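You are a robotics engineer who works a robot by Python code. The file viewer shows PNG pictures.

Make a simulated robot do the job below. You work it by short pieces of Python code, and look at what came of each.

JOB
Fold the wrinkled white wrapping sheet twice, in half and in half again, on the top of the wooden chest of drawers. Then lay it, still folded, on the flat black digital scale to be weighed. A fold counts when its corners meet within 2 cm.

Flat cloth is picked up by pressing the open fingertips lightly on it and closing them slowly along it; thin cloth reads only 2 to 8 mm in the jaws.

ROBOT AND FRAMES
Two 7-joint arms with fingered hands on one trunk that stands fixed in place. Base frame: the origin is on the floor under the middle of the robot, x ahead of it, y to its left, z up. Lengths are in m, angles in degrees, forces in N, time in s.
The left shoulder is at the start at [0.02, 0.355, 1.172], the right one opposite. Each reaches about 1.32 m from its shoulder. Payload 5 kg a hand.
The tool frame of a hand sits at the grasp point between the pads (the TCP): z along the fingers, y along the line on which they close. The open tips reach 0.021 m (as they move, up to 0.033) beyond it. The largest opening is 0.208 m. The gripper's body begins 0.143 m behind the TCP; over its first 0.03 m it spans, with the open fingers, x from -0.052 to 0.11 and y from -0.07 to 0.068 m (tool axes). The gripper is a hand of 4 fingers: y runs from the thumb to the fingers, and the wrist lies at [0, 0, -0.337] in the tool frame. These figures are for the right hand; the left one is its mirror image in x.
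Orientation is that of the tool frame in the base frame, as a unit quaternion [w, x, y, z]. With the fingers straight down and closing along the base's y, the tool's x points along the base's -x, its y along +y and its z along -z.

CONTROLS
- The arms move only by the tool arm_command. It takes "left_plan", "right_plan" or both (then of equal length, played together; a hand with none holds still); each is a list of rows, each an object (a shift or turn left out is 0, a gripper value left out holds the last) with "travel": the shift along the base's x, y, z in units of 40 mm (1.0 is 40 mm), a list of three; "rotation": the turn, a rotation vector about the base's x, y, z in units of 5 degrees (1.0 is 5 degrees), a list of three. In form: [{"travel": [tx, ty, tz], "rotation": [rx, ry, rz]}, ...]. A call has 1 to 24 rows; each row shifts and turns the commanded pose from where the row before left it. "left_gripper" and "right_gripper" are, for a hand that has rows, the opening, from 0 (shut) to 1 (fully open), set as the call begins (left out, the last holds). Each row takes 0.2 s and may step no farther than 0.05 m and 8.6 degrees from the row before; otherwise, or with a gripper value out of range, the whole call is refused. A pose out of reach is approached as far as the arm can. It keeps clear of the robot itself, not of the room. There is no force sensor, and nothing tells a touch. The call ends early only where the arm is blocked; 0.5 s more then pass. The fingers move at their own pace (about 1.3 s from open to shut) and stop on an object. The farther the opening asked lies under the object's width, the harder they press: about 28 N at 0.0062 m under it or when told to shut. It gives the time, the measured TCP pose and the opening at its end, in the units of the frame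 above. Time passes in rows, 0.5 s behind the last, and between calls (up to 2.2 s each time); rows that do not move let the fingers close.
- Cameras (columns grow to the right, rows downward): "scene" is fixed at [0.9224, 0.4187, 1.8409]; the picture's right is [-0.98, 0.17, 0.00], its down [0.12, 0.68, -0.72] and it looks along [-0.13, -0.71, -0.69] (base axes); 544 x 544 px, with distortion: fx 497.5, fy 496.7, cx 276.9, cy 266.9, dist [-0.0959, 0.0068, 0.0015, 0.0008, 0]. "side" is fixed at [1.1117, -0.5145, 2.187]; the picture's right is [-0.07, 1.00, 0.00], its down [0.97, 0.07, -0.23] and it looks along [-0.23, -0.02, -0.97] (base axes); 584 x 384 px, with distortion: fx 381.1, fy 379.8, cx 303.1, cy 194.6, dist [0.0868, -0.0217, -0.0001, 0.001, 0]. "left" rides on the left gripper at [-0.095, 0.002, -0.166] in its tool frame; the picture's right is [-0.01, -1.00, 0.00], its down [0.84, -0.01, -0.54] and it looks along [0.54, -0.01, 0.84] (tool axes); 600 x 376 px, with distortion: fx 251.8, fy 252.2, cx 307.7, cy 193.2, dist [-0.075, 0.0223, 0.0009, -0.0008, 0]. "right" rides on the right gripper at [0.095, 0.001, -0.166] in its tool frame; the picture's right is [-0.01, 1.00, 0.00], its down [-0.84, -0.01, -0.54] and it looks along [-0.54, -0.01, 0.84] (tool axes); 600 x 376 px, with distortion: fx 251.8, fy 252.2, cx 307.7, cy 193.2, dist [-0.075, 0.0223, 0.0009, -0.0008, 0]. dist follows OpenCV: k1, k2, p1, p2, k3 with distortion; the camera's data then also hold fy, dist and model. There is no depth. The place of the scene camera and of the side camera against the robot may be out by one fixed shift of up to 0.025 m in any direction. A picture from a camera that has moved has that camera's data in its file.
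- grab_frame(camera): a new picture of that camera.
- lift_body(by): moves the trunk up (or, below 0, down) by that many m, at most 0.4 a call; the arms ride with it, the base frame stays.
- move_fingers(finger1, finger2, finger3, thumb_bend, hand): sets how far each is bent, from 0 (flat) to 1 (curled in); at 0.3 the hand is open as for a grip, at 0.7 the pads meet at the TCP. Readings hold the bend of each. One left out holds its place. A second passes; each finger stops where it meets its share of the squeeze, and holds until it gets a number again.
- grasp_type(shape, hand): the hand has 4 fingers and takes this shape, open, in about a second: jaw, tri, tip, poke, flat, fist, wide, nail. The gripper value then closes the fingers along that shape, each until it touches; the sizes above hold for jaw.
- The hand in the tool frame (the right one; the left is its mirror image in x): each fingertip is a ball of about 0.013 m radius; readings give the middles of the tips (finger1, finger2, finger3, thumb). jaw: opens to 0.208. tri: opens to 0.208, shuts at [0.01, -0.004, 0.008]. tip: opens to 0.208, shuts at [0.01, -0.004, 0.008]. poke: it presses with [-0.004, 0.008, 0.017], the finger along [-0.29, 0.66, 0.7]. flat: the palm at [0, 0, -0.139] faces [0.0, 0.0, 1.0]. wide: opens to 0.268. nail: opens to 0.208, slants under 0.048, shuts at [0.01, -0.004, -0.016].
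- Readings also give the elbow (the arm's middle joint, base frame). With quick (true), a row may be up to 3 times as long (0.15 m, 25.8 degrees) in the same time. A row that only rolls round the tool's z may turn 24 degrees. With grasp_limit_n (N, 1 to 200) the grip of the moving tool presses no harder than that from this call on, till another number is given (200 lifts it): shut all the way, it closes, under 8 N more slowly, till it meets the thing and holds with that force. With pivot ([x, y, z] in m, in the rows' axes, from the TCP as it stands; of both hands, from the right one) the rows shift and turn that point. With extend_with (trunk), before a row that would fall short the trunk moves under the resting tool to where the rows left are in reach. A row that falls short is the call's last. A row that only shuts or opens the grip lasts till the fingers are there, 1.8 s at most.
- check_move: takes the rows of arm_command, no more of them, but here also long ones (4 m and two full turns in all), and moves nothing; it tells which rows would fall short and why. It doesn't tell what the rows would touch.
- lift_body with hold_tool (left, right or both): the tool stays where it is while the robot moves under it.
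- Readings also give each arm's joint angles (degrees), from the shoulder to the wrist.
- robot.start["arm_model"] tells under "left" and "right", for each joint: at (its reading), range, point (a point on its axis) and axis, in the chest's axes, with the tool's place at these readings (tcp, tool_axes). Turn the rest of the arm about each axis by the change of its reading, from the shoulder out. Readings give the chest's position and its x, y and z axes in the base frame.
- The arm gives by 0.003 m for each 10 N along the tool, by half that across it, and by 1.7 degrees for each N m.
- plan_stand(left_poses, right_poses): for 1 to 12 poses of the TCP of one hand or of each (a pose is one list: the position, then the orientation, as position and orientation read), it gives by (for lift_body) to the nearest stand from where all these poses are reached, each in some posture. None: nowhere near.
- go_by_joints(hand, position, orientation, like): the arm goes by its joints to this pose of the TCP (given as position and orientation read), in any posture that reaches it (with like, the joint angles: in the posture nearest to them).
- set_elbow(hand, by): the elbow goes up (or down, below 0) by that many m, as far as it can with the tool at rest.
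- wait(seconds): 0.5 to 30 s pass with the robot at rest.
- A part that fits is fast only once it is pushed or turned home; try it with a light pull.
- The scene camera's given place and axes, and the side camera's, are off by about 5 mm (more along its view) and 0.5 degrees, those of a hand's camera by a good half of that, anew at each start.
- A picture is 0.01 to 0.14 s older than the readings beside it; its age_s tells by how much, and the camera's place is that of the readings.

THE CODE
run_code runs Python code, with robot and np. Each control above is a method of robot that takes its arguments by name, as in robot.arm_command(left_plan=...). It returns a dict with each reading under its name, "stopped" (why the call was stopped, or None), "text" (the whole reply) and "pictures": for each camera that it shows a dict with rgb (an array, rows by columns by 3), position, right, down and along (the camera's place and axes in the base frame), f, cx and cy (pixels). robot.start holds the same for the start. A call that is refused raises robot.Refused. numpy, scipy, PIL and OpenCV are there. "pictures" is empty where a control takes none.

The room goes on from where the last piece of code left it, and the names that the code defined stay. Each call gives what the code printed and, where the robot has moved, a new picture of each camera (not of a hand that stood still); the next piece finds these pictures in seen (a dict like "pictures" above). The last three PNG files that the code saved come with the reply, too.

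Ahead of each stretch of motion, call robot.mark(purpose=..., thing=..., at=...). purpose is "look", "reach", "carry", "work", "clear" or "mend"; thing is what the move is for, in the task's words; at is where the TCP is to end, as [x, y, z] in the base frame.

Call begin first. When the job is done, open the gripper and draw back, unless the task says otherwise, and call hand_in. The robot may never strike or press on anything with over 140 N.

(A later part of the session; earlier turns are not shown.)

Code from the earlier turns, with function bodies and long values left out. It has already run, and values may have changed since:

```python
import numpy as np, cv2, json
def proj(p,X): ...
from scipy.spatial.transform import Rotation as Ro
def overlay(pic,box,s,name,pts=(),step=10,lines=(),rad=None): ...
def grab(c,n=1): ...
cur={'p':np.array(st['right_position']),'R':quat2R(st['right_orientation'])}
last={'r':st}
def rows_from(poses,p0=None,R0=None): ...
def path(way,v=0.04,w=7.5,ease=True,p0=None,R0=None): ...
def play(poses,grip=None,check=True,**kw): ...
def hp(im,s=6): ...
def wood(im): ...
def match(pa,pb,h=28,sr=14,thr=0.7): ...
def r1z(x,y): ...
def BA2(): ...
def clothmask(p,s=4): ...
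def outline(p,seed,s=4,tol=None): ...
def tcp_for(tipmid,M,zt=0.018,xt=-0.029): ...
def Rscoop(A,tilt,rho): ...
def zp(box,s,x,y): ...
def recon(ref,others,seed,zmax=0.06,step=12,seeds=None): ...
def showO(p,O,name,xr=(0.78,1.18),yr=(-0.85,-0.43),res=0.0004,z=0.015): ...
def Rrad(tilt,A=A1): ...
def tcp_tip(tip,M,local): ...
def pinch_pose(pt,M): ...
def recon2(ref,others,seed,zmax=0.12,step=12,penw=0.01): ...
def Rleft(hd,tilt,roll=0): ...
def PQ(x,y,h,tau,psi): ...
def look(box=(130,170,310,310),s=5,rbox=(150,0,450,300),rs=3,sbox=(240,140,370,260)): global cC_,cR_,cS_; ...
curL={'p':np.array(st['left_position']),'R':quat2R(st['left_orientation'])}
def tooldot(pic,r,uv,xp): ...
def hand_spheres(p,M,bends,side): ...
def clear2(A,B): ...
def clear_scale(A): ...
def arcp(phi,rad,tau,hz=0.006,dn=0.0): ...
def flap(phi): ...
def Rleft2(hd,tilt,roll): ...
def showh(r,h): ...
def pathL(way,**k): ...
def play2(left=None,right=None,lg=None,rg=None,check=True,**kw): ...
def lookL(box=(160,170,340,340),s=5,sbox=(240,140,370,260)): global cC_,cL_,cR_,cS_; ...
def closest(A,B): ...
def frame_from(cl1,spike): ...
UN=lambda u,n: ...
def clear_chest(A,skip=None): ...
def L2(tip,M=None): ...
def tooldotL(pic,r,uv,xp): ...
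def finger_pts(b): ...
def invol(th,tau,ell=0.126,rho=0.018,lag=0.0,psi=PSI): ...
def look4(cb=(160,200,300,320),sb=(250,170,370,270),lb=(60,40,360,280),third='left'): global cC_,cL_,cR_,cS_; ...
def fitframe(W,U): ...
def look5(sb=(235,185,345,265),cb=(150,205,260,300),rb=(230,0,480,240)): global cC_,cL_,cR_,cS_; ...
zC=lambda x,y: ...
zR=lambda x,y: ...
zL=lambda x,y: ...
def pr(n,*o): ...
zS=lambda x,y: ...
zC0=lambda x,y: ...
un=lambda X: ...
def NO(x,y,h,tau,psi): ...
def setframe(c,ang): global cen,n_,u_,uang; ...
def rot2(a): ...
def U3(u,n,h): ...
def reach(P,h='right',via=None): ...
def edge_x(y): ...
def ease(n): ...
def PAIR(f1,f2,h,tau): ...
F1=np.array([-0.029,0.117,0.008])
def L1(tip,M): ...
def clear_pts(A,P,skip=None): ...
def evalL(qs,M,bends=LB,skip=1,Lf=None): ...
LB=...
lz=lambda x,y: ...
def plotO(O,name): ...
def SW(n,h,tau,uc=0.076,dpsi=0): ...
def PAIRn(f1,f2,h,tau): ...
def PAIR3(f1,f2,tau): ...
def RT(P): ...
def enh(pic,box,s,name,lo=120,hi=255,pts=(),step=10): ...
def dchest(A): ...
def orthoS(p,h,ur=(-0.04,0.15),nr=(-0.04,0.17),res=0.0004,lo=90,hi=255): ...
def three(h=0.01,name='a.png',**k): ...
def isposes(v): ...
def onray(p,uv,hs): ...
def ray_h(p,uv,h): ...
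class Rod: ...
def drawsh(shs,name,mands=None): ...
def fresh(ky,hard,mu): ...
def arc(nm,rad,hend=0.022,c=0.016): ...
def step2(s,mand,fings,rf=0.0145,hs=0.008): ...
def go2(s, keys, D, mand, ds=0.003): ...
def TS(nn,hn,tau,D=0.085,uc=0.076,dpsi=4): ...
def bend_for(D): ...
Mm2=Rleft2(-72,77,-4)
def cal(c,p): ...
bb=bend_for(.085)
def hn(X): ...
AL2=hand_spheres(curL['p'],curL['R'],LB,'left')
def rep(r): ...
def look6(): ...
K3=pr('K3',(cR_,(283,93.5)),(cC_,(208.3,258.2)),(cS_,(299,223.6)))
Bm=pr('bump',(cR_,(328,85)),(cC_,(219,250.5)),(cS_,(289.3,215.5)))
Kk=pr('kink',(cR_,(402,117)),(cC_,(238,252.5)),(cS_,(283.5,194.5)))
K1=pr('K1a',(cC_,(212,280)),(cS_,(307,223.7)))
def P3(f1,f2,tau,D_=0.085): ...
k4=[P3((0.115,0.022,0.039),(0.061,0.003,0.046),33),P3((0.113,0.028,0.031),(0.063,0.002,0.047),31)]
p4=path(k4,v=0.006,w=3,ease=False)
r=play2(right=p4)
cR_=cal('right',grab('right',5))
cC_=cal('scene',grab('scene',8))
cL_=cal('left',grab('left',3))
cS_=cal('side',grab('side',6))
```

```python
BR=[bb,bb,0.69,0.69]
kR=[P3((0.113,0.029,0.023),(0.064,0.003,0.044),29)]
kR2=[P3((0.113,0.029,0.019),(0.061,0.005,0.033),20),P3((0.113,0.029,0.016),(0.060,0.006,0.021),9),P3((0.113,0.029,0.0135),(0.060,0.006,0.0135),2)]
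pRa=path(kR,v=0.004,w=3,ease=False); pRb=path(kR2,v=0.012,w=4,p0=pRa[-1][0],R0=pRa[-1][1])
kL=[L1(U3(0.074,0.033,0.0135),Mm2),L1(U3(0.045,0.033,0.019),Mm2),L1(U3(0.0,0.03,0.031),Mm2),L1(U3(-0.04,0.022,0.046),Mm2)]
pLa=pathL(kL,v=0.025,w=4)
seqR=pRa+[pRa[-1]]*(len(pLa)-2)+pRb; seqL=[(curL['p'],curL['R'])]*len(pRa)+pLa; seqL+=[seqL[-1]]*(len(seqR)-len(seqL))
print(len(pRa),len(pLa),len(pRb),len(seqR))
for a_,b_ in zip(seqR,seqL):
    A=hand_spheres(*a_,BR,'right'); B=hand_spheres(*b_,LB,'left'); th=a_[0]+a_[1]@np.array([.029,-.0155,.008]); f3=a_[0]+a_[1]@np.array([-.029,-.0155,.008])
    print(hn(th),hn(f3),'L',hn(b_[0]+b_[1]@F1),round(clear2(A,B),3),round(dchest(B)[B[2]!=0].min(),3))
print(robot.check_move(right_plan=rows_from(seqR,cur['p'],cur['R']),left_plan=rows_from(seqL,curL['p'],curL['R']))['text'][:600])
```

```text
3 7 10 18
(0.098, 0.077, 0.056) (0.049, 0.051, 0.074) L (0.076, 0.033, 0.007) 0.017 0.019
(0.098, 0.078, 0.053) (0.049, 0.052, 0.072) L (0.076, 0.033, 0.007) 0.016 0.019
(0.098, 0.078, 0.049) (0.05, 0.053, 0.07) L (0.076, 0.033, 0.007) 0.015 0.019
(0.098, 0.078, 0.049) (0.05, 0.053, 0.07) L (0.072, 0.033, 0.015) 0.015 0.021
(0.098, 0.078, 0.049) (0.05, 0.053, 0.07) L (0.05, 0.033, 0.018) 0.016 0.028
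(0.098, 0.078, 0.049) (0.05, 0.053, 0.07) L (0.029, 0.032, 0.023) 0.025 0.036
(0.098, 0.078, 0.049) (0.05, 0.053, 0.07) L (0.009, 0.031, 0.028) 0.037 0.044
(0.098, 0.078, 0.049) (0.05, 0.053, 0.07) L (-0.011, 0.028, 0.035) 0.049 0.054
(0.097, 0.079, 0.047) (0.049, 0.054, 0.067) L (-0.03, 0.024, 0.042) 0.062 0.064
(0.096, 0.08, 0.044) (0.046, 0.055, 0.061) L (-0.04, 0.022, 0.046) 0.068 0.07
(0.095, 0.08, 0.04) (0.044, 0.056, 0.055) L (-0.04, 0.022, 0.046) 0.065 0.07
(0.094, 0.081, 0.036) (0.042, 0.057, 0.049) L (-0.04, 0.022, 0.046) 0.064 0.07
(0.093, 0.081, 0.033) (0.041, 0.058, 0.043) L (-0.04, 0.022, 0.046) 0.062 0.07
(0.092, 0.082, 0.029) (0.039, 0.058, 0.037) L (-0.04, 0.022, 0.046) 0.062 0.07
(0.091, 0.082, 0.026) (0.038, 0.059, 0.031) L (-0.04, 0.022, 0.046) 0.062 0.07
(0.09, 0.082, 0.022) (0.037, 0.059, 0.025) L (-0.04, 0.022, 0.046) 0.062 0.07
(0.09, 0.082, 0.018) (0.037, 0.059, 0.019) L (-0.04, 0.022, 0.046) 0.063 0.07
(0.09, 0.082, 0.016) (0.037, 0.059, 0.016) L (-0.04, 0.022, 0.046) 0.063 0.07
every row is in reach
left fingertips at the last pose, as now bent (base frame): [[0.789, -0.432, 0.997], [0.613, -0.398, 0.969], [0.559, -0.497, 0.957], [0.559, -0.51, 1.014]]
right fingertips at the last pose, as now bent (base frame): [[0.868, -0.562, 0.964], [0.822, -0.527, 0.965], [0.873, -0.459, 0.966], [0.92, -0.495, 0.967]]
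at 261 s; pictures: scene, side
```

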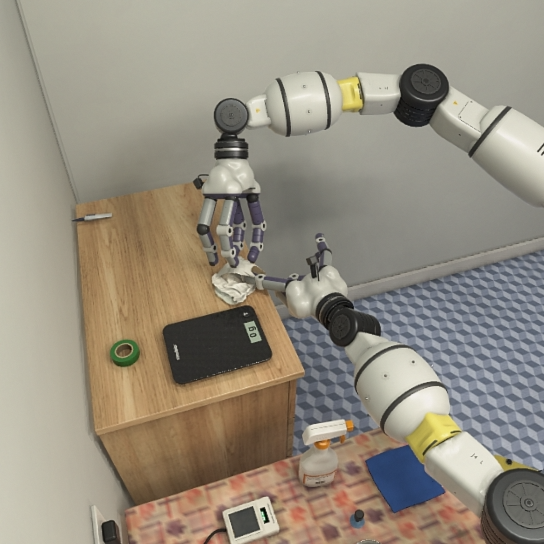

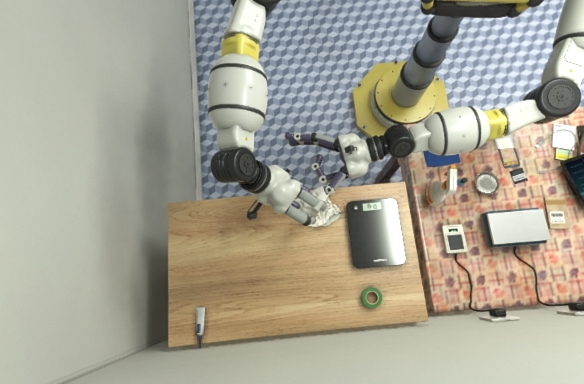

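```python
robot.mark(purpose='work',thing='white wrapping sheet',at=seqR[-1][0].tolist())
r=robot.move_fingers(finger3=0.685,thumb_bend=0.685,hand='right'); last['r']=r
print(r['right_bend'],r['right_fingertips'],r['stopped']); rep(r)
r=play2(left=seqL[:13],right=seqR[:13])
rep(r); look6()
```

```text
[0.58, 0.59, 0.65, 0.68] [[0.0282, 0.0418, 0.0087], [-0.0288, 0.0431, 0.0078], [-0.0297, -0.0257, 0.0105], [0.0307, -0.0174, 0.009]] None
R [(0.112, 0.029, 0.03), (0.064, 0.002, 0.045), (0.044, 0.059, 0.078), (0.098, 0.079, 0.058)] L (0.076, 0.035, 0.011)
left t 265.5 stopped None p [0.6695, -0.4587, 0.9792] err mm [-0.8 -1.7  0.4] rot err [ 0.1  0.  -0. ] gap 0.2269
  joints [72.4, 0.3, -83.9, 88.8, -146.2, 23.6, -46.6] elbow [0.5064, 0.3219, 1.0229] bend [0.3, 1.0, 0.3, 0.3]
  tips [[0.786, -0.434, 0.9976], [0.6109, -0.3985, 0.9686], [0.5573, -0.4986, 0.957], [0.557, -0.5109, 1.0144]]
right t 265.5 stopped None p [0.8706, -0.5152, 0.9937] err mm [-0.8  0.5  1. ] rot err [-0.1  0.2 -0. ] gap 0.0439
  joints [-58.9, 143.3, 39.9, 56.9, -34.4, 78.5, -49.3] elbow [0.3981, -0.6415, 1.3652] bend [0.59, 0.59, 0.68, 0.68]
  tips [[0.8689, -0.5603, 0.9701], [0.8224, -0.527, 0.9813], [0.8584, -0.4822, 0.9959], [0.9054, -0.5173, 0.9856]]
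R [(0.112, 0.03, 0.019), (0.06, 0.006, 0.03), (0.039, 0.059, 0.045), (0.092, 0.083, 0.034)] L (-0.039, 0.02, 0.046)
at 266 s; pictures: scene, right, left, side, a.png, b.png, c.png
```

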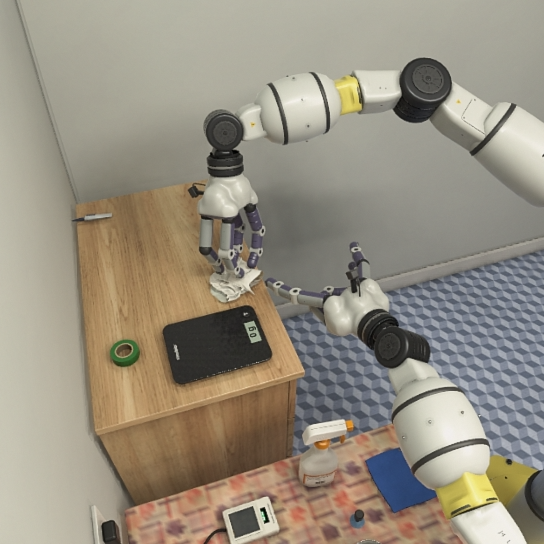

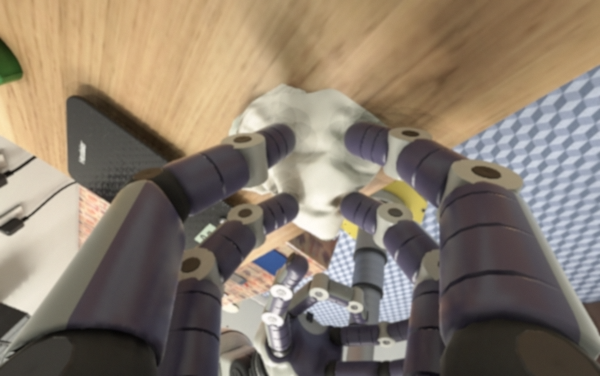

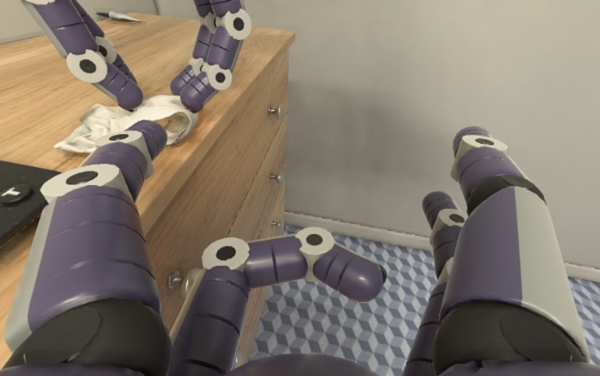

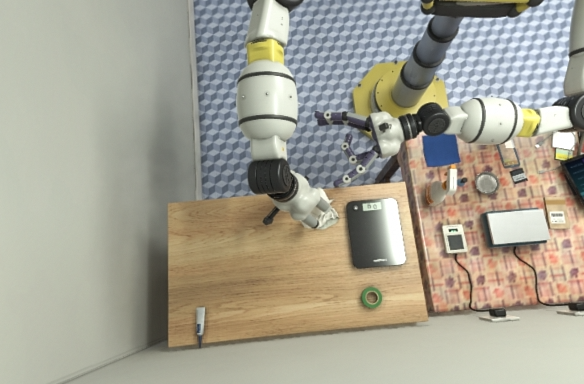

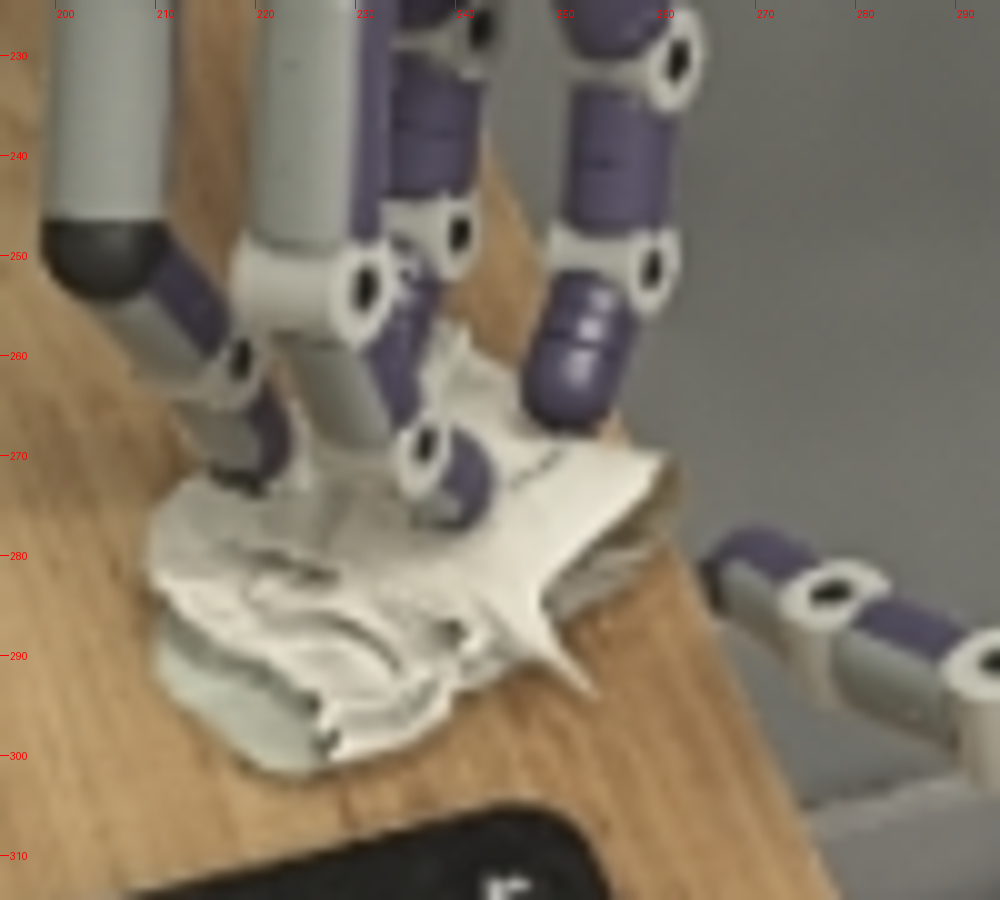

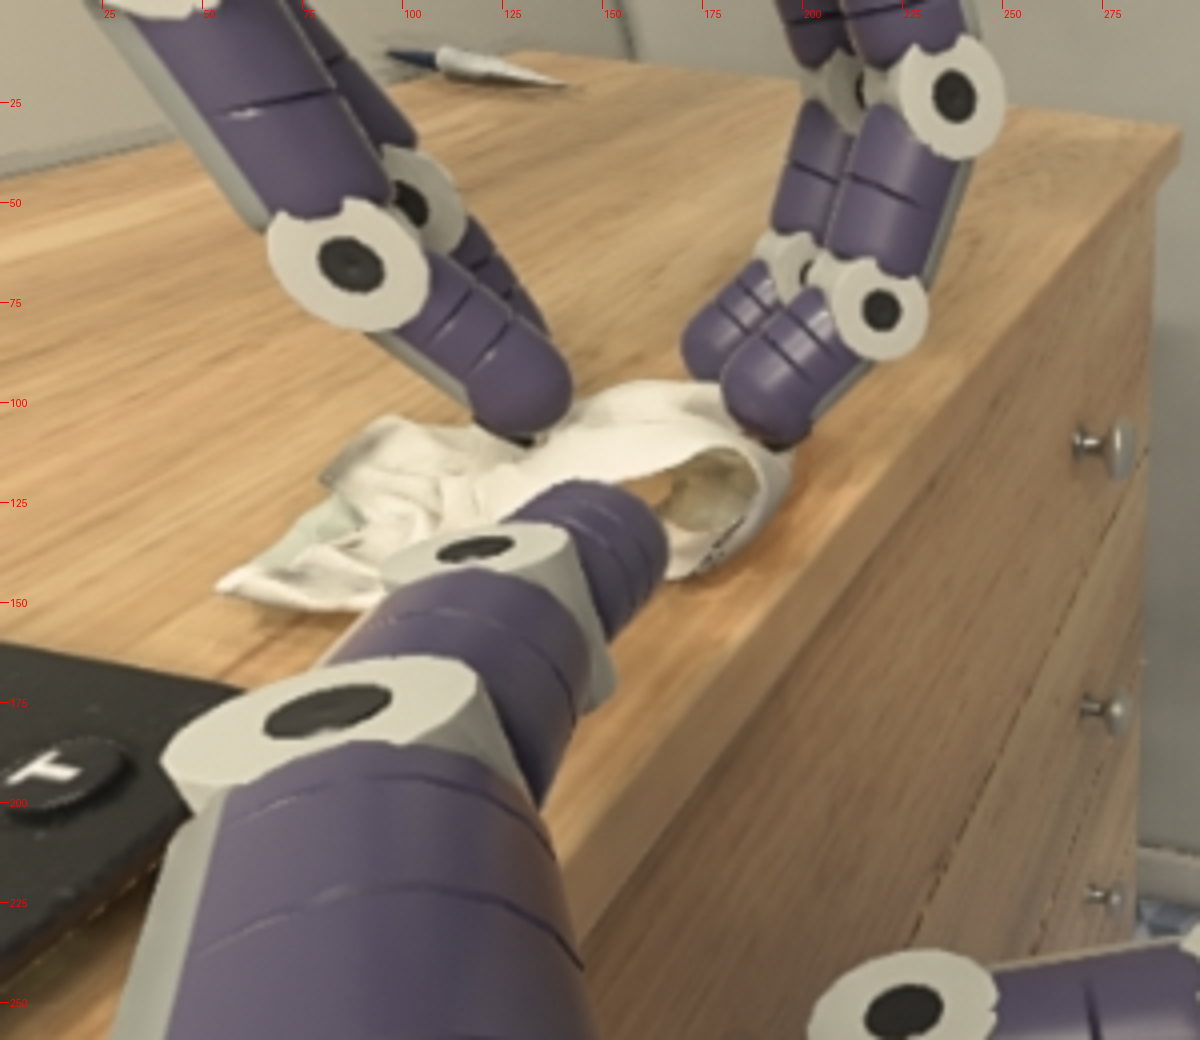

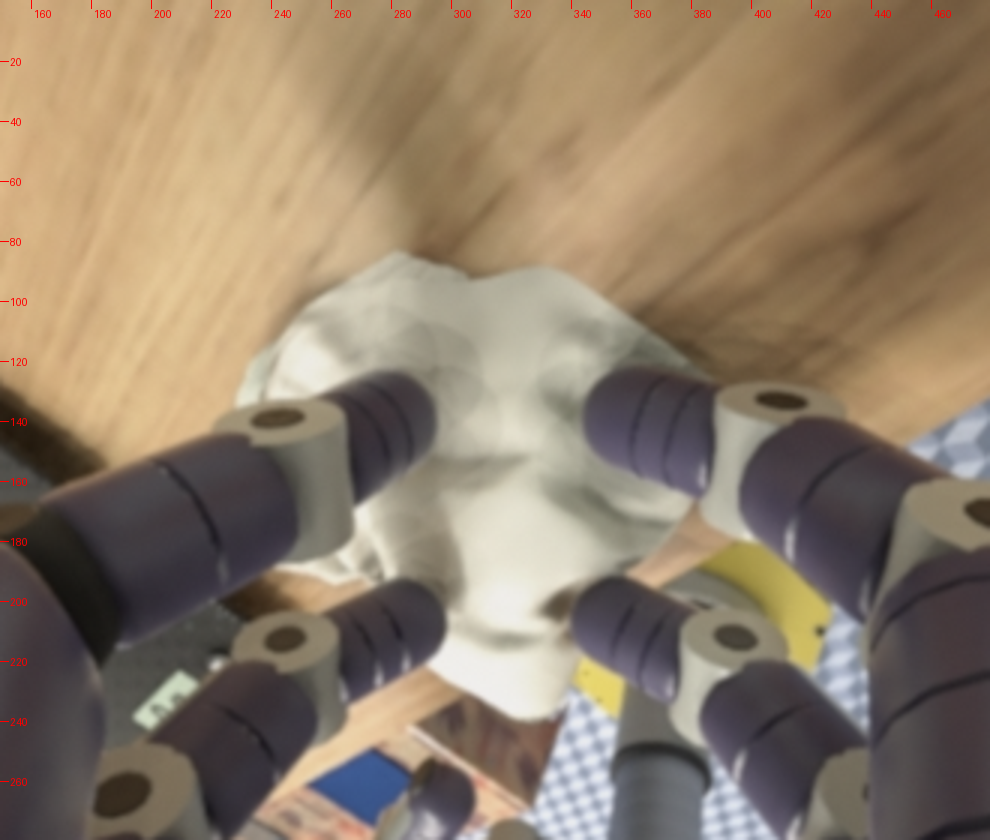

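```python
def hi():
    global cR_,cC_,cL_,cS_
    cR_=cal('right',grab('right',6)); cC_=cal('scene',grab('scene',8)); cL_=cal('left',grab('left',3)); cS_=cal('side',grab('side',6))
hi()
enh(cR_,(230,70,340,180),9,'a.png',130,230,(),10); enh(cC_,(203,250,268,305),15,'b.png',110,255,(),5); three(0.008,'c.png')
```

```text
at 266 s; pictures: a.png, b.png, c.png
```

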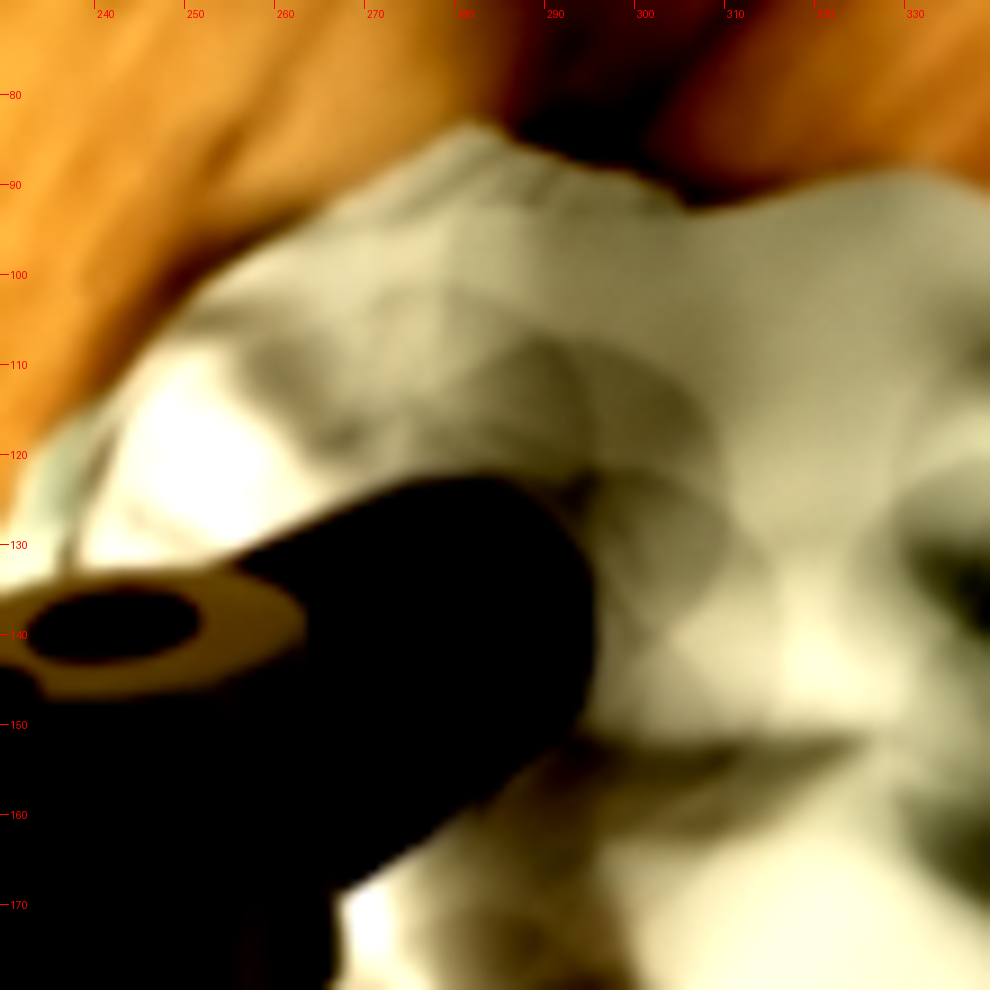

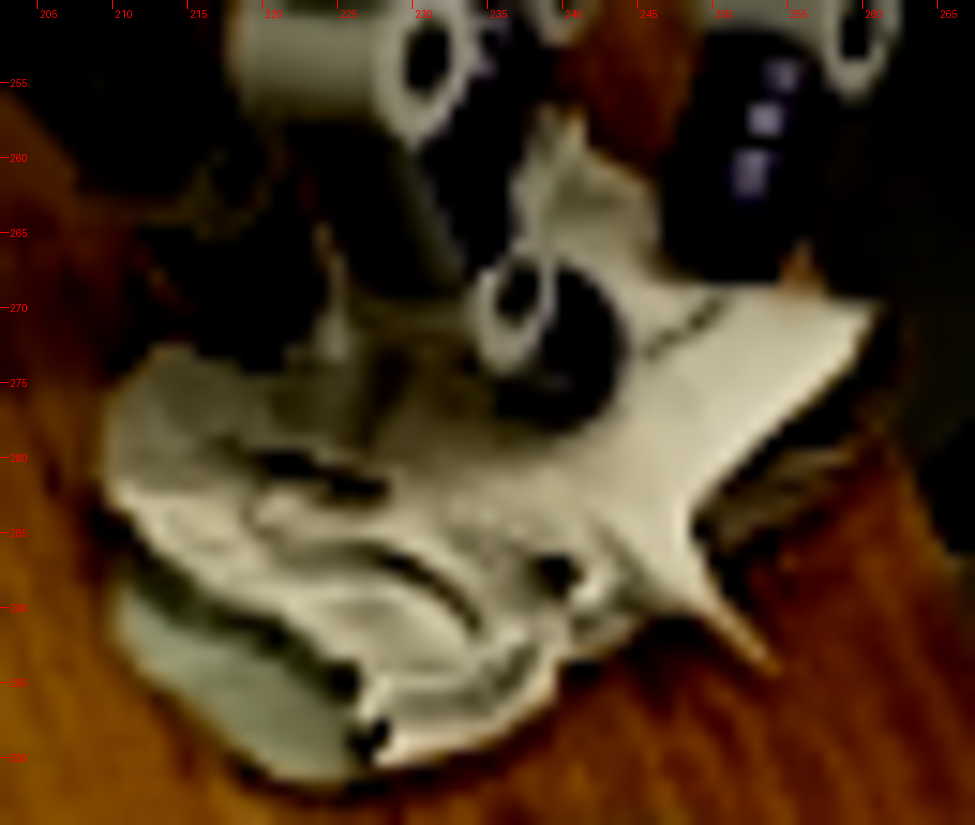

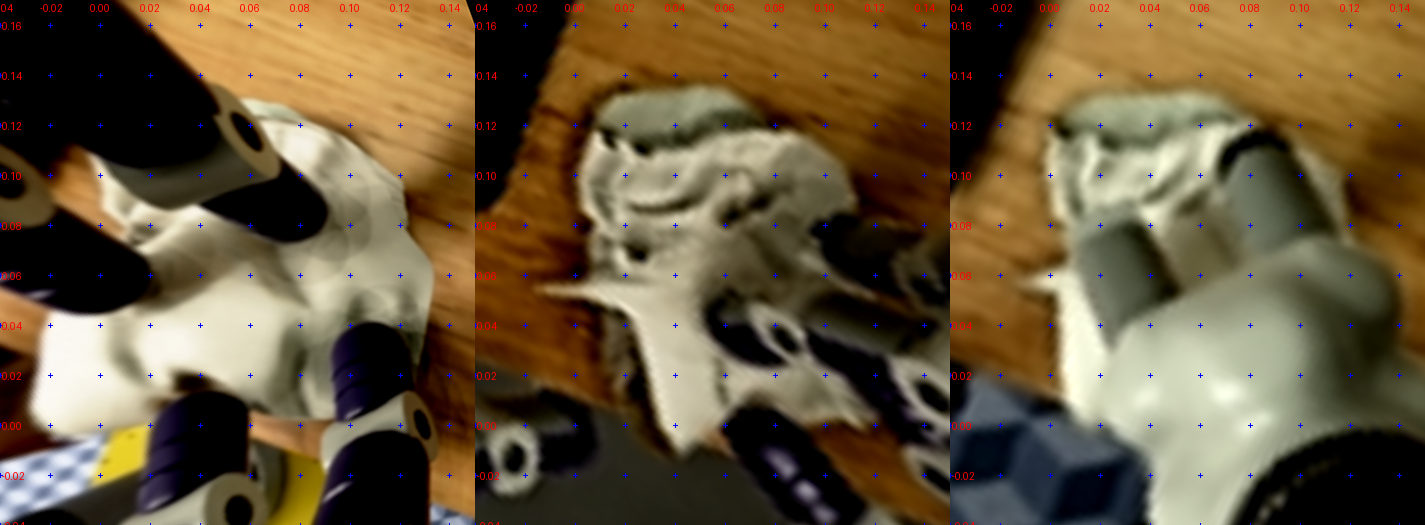

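```python
kk_=[P3((0.113,0.029,0.0175),(0.0605,0.006,0.028),8),P3((0.113,0.029,0.0145),(0.0605,0.006,0.0245),0.5),P3((0.113,0.029,0.0135),(0.060,0.006,0.019),0.5),P3((0.113,0.029,0.013),(0.060,0.006,0.013),0.5)]
pp_=path(kk_,v=0.007,w=3.5,ease=False)
t=robot.check_move(right_plan=rows_from(pp_,cur['p'],cur['R']))['text']; print(len(pp_),t[:500])
if t.startswith('every'):
    robot.mark(purpose='work',thing='white wrapping sheet',at=pp_[-1][0].tolist())
    r=play2(right=pp_); rep(r); look6()
```

```text
8 right hand would fall short: row 5 (row 5: joint 1, 2 at its end (1 is at the shoulder); short by 0.004 m and 3.0 degrees; another posture of the arm reaches the last pose; with extend_with the robot looks for a place from which the rows are in reach)
right fingertips at the last pose, as now bent (base frame): [[0.869, -0.56, 0.963], [0.823, -0.525, 0.964], [0.858, -0.478, 0.965], [0.905, -0.514, 0.964]]
at 266 s; pictures: scene, side
```

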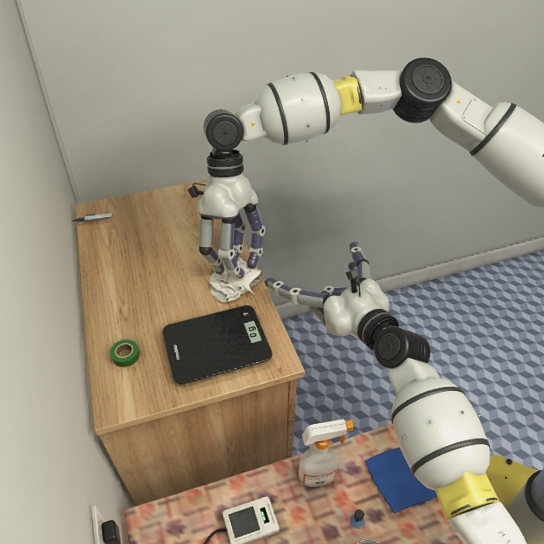

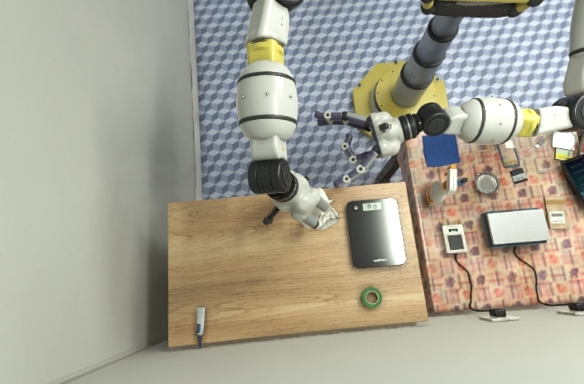

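```python
for h2 in (0.022,0.0205,0.019):
    kk_=[P3((0.113,0.029,0.017),(0.0605,0.006,0.026),8),P3((0.113,0.029,0.0145),(0.0605,0.0065,h2),1.5),P3((0.113,0.029,0.0135),(0.060,0.0065,0.017),0.8),P3((0.113,0.029,0.013),(0.060,0.006,0.013),0.5)]
    pp_=path(kk_,v=0.007,w=3.5,ease=False)
    t=robot.check_move(right_plan=rows_from(pp_,cur['p'],cur['R']))['text']; print(h2,len(pp_),t[:150])
    if t.startswith('every'): break
if t.startswith('every'):
    robot.mark(purpose='work',thing='white wrapping sheet',at=pp_[-1][0].tolist())
    r=play2(right=pp_); rep(r); look6()
```

```text
0.022 7 every row is in reach
right fingertips at the last pose, as now bent (base frame): [[0.869, -0.56, 0.963], [0.823, -0.525, 0.964], [0.858, -0.478, 0.9
right t 267.4 stopped None p [0.8706, -0.5094, 0.9766] err mm [-0.4  1.1  4. ] rot err [-0.3  0.3  0.1] gap 0.0443
  joints [-61.7, 145.2, 50.6, 62.6, -59.1, 82.2, -35.4] elbow [0.4168, -0.6224, 1.3584] bend [0.59, 0.59, 0.69, 0.68]
  tips [[0.8689, -0.5604, 0.9665], [0.8219, -0.5253, 0.9678], [0.8577, -0.4785, 0.9689], [0.9054, -0.5134, 0.9689]]
R [(0.112, 0.03, 0.015), (0.058, 0.006, 0.017), (0.035, 0.061, 0.018), (0.089, 0.085, 0.018)] L (-0.041, 0.02, 0.046)
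at 268 s; pictures: scene, right, side, a.png, b.png, c.png
```

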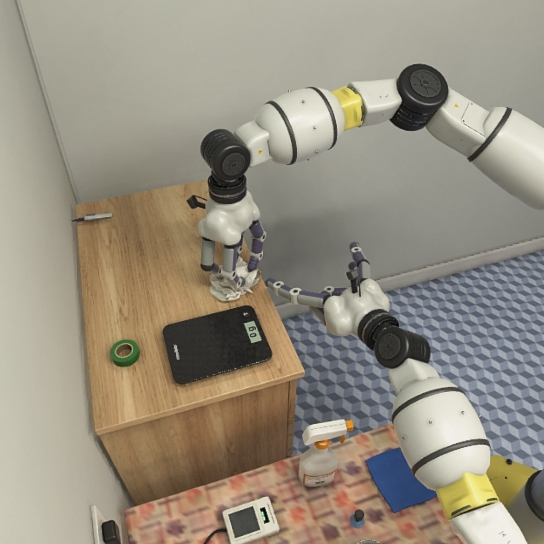

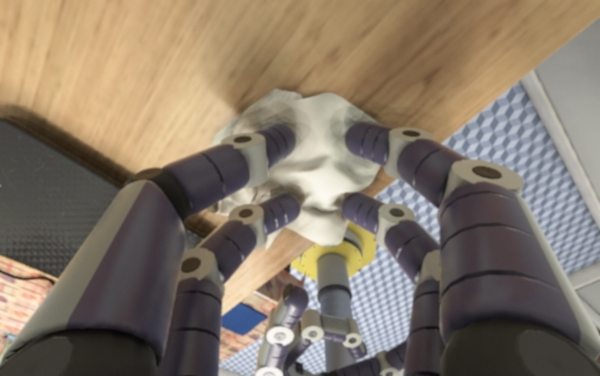

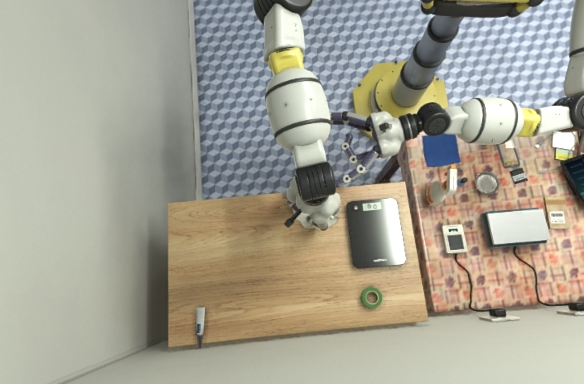

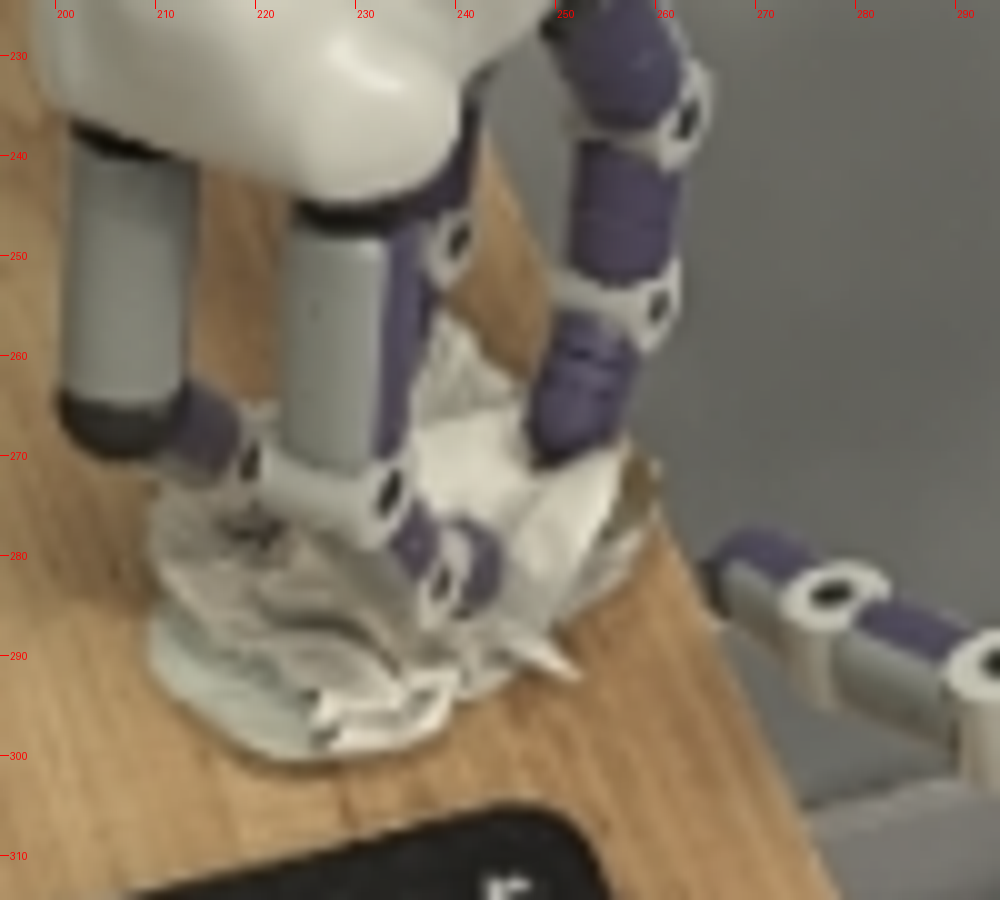

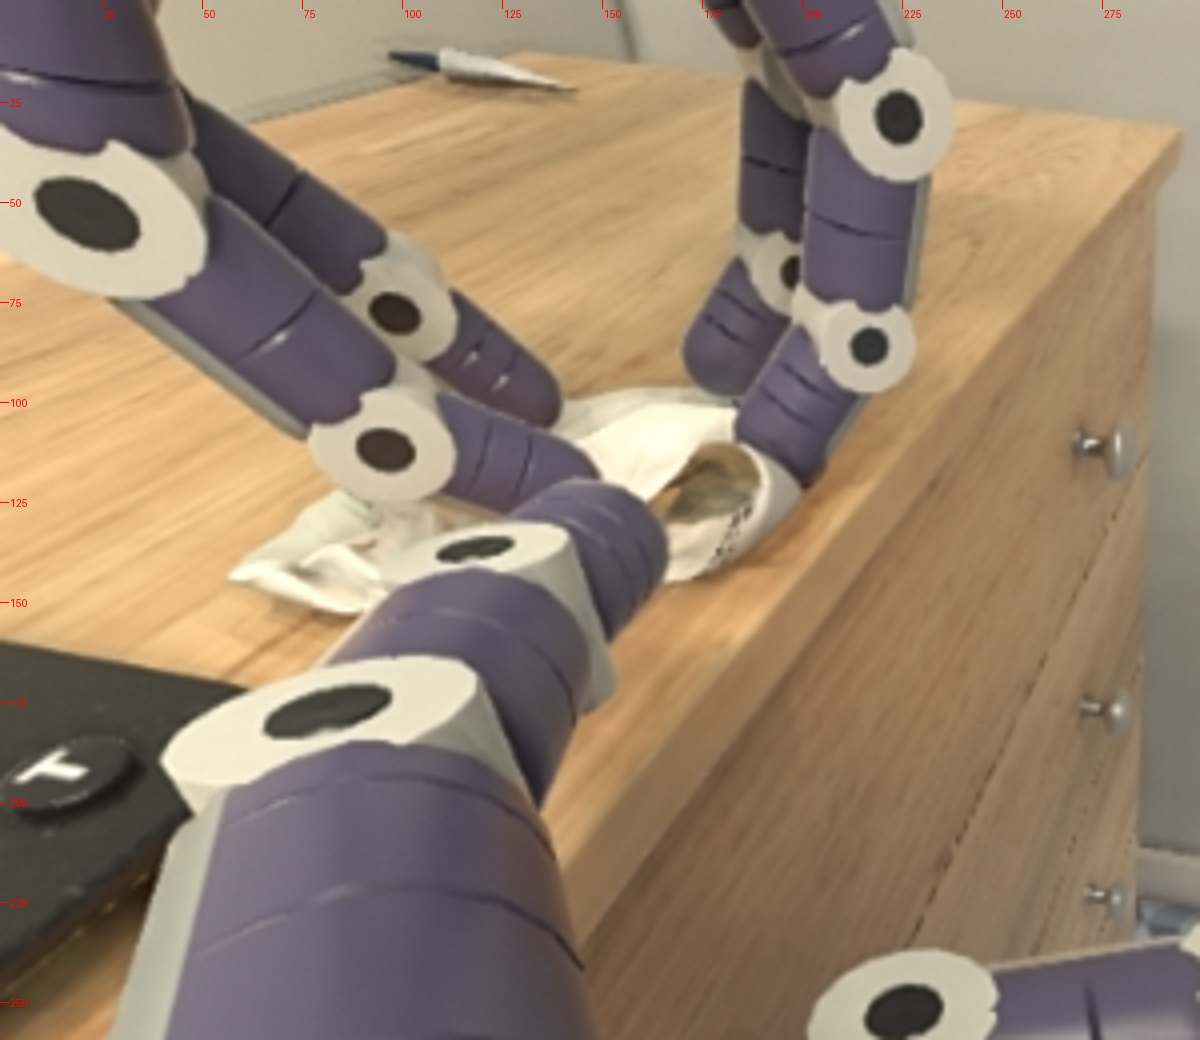

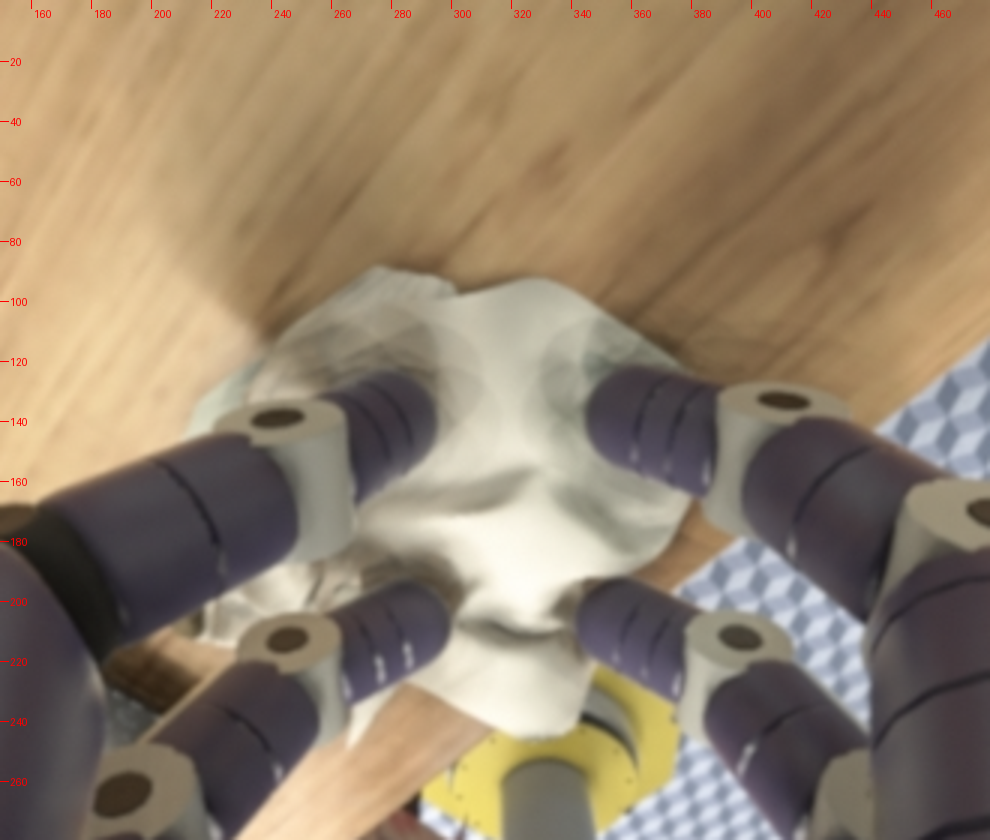

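```python
robot.mark(purpose='work',thing='white wrapping sheet',at=cur['p'].tolist())
r=robot.move_fingers(finger1=0.38,finger2=0.38,hand='right'); last['r']=r
print(r['time'],r['right_bend'],r['right_fingertips'],r['stopped'],r['right_position']); rep(r); look6()
```

```text
268.8 [0.56, 0.48, 0.7, 0.68] [[0.0293, 0.0505, 0.0088], [-0.0293, 0.0688, 0.0101], [-0.0289, -0.014, 0.0067], [0.0302, -0.0177, 0.0077]] None [0.8723, -0.509, 0.9745]
R [(0.116, 0.024, 0.014), (0.07, -0.016, 0.013), (0.037, 0.06, 0.017), (0.089, 0.087, 0.016)] L (-0.04, 0.021, 0.046)
at 269 s; pictures: scene, right, side, a.png, b.png, c.png
```

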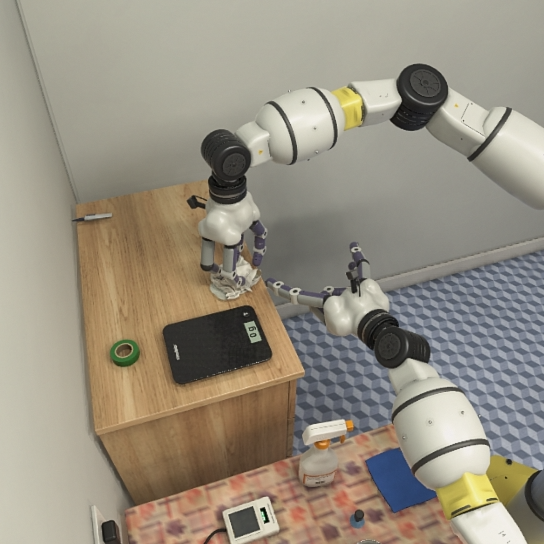

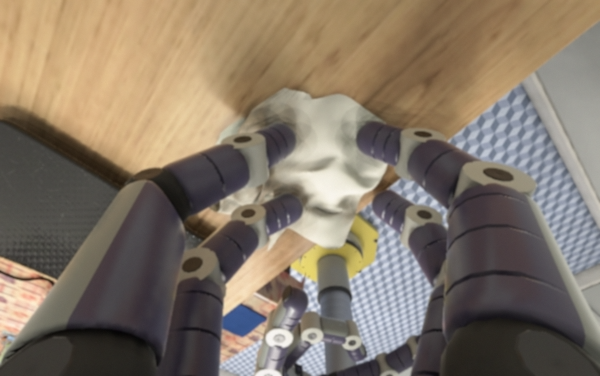

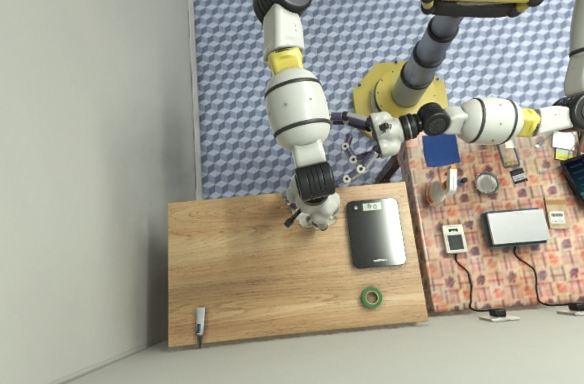

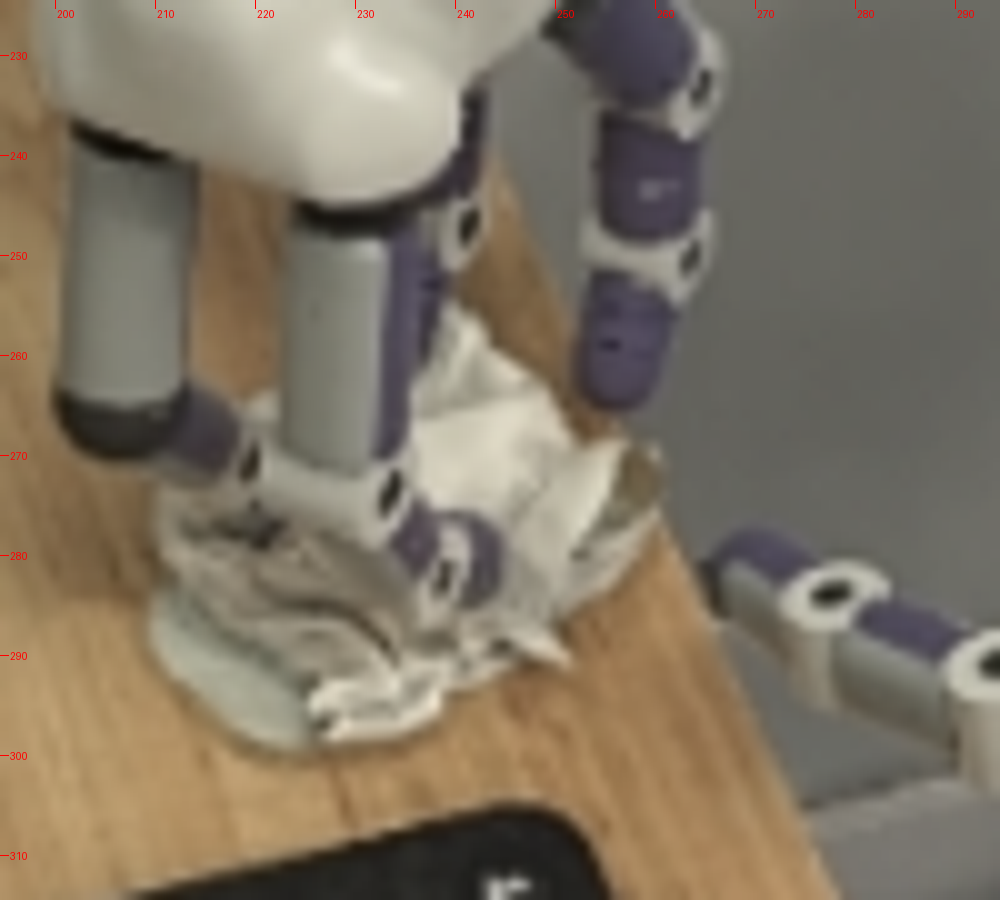

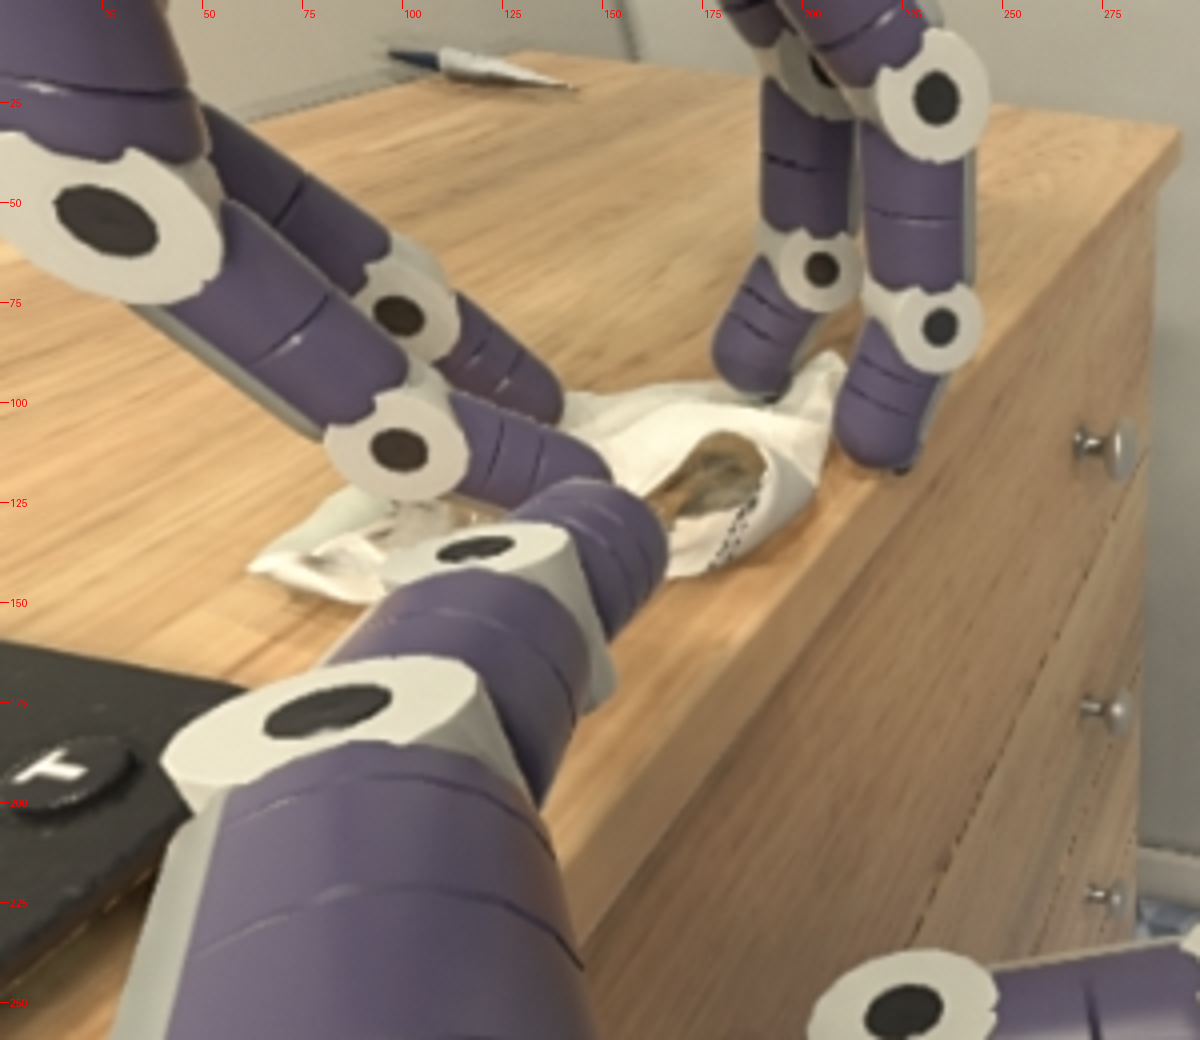

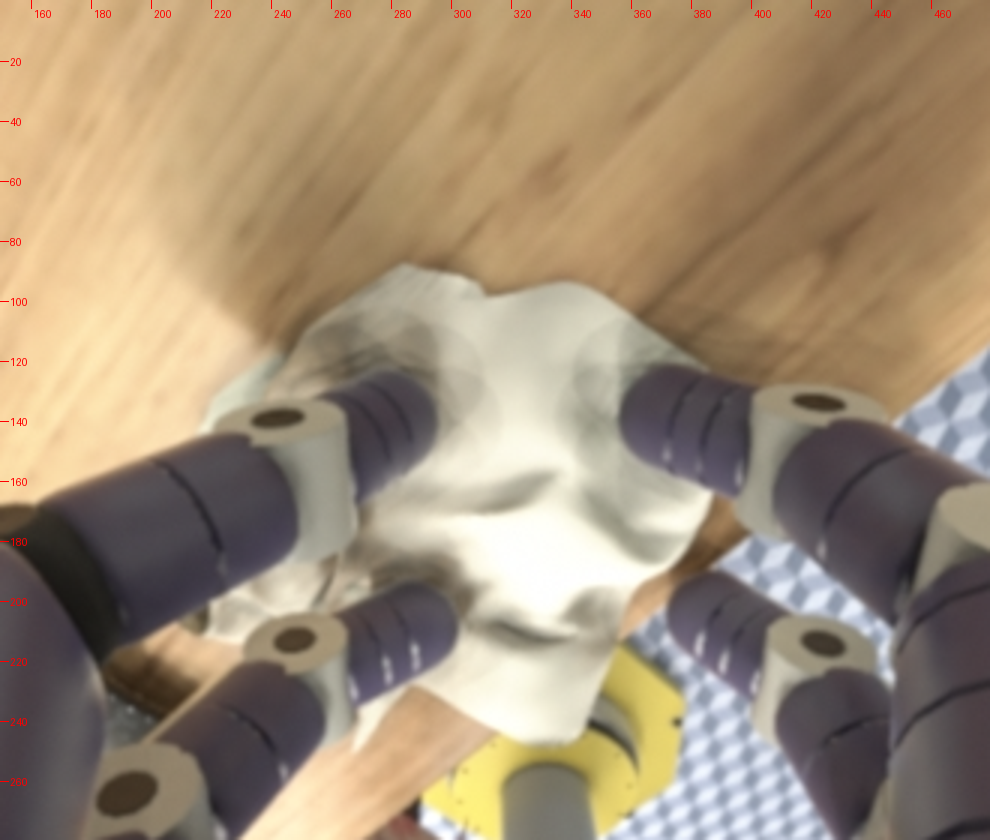

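```python
g_=robot.grab_frame(camera='right'); print(g_['text'][:300]); print([k for k in g_.keys()])
t=robot.check_move(right_plan=[{'travel':[0,0,0]}])['text']; print(t)
look6()
```

```text
taken
['stopped', 'text', 'taken', 'pictures']
every row is in reach
right fingertips at the last pose, as now bent (base frame): [[0.864, -0.567, 0.963], [0.806, -0.548, 0.962], [0.856, -0.481, 0.966], [0.905, -0.514, 0.965]]
at 269 s; pictures: scene, side, a.png, b.png, c.png
```

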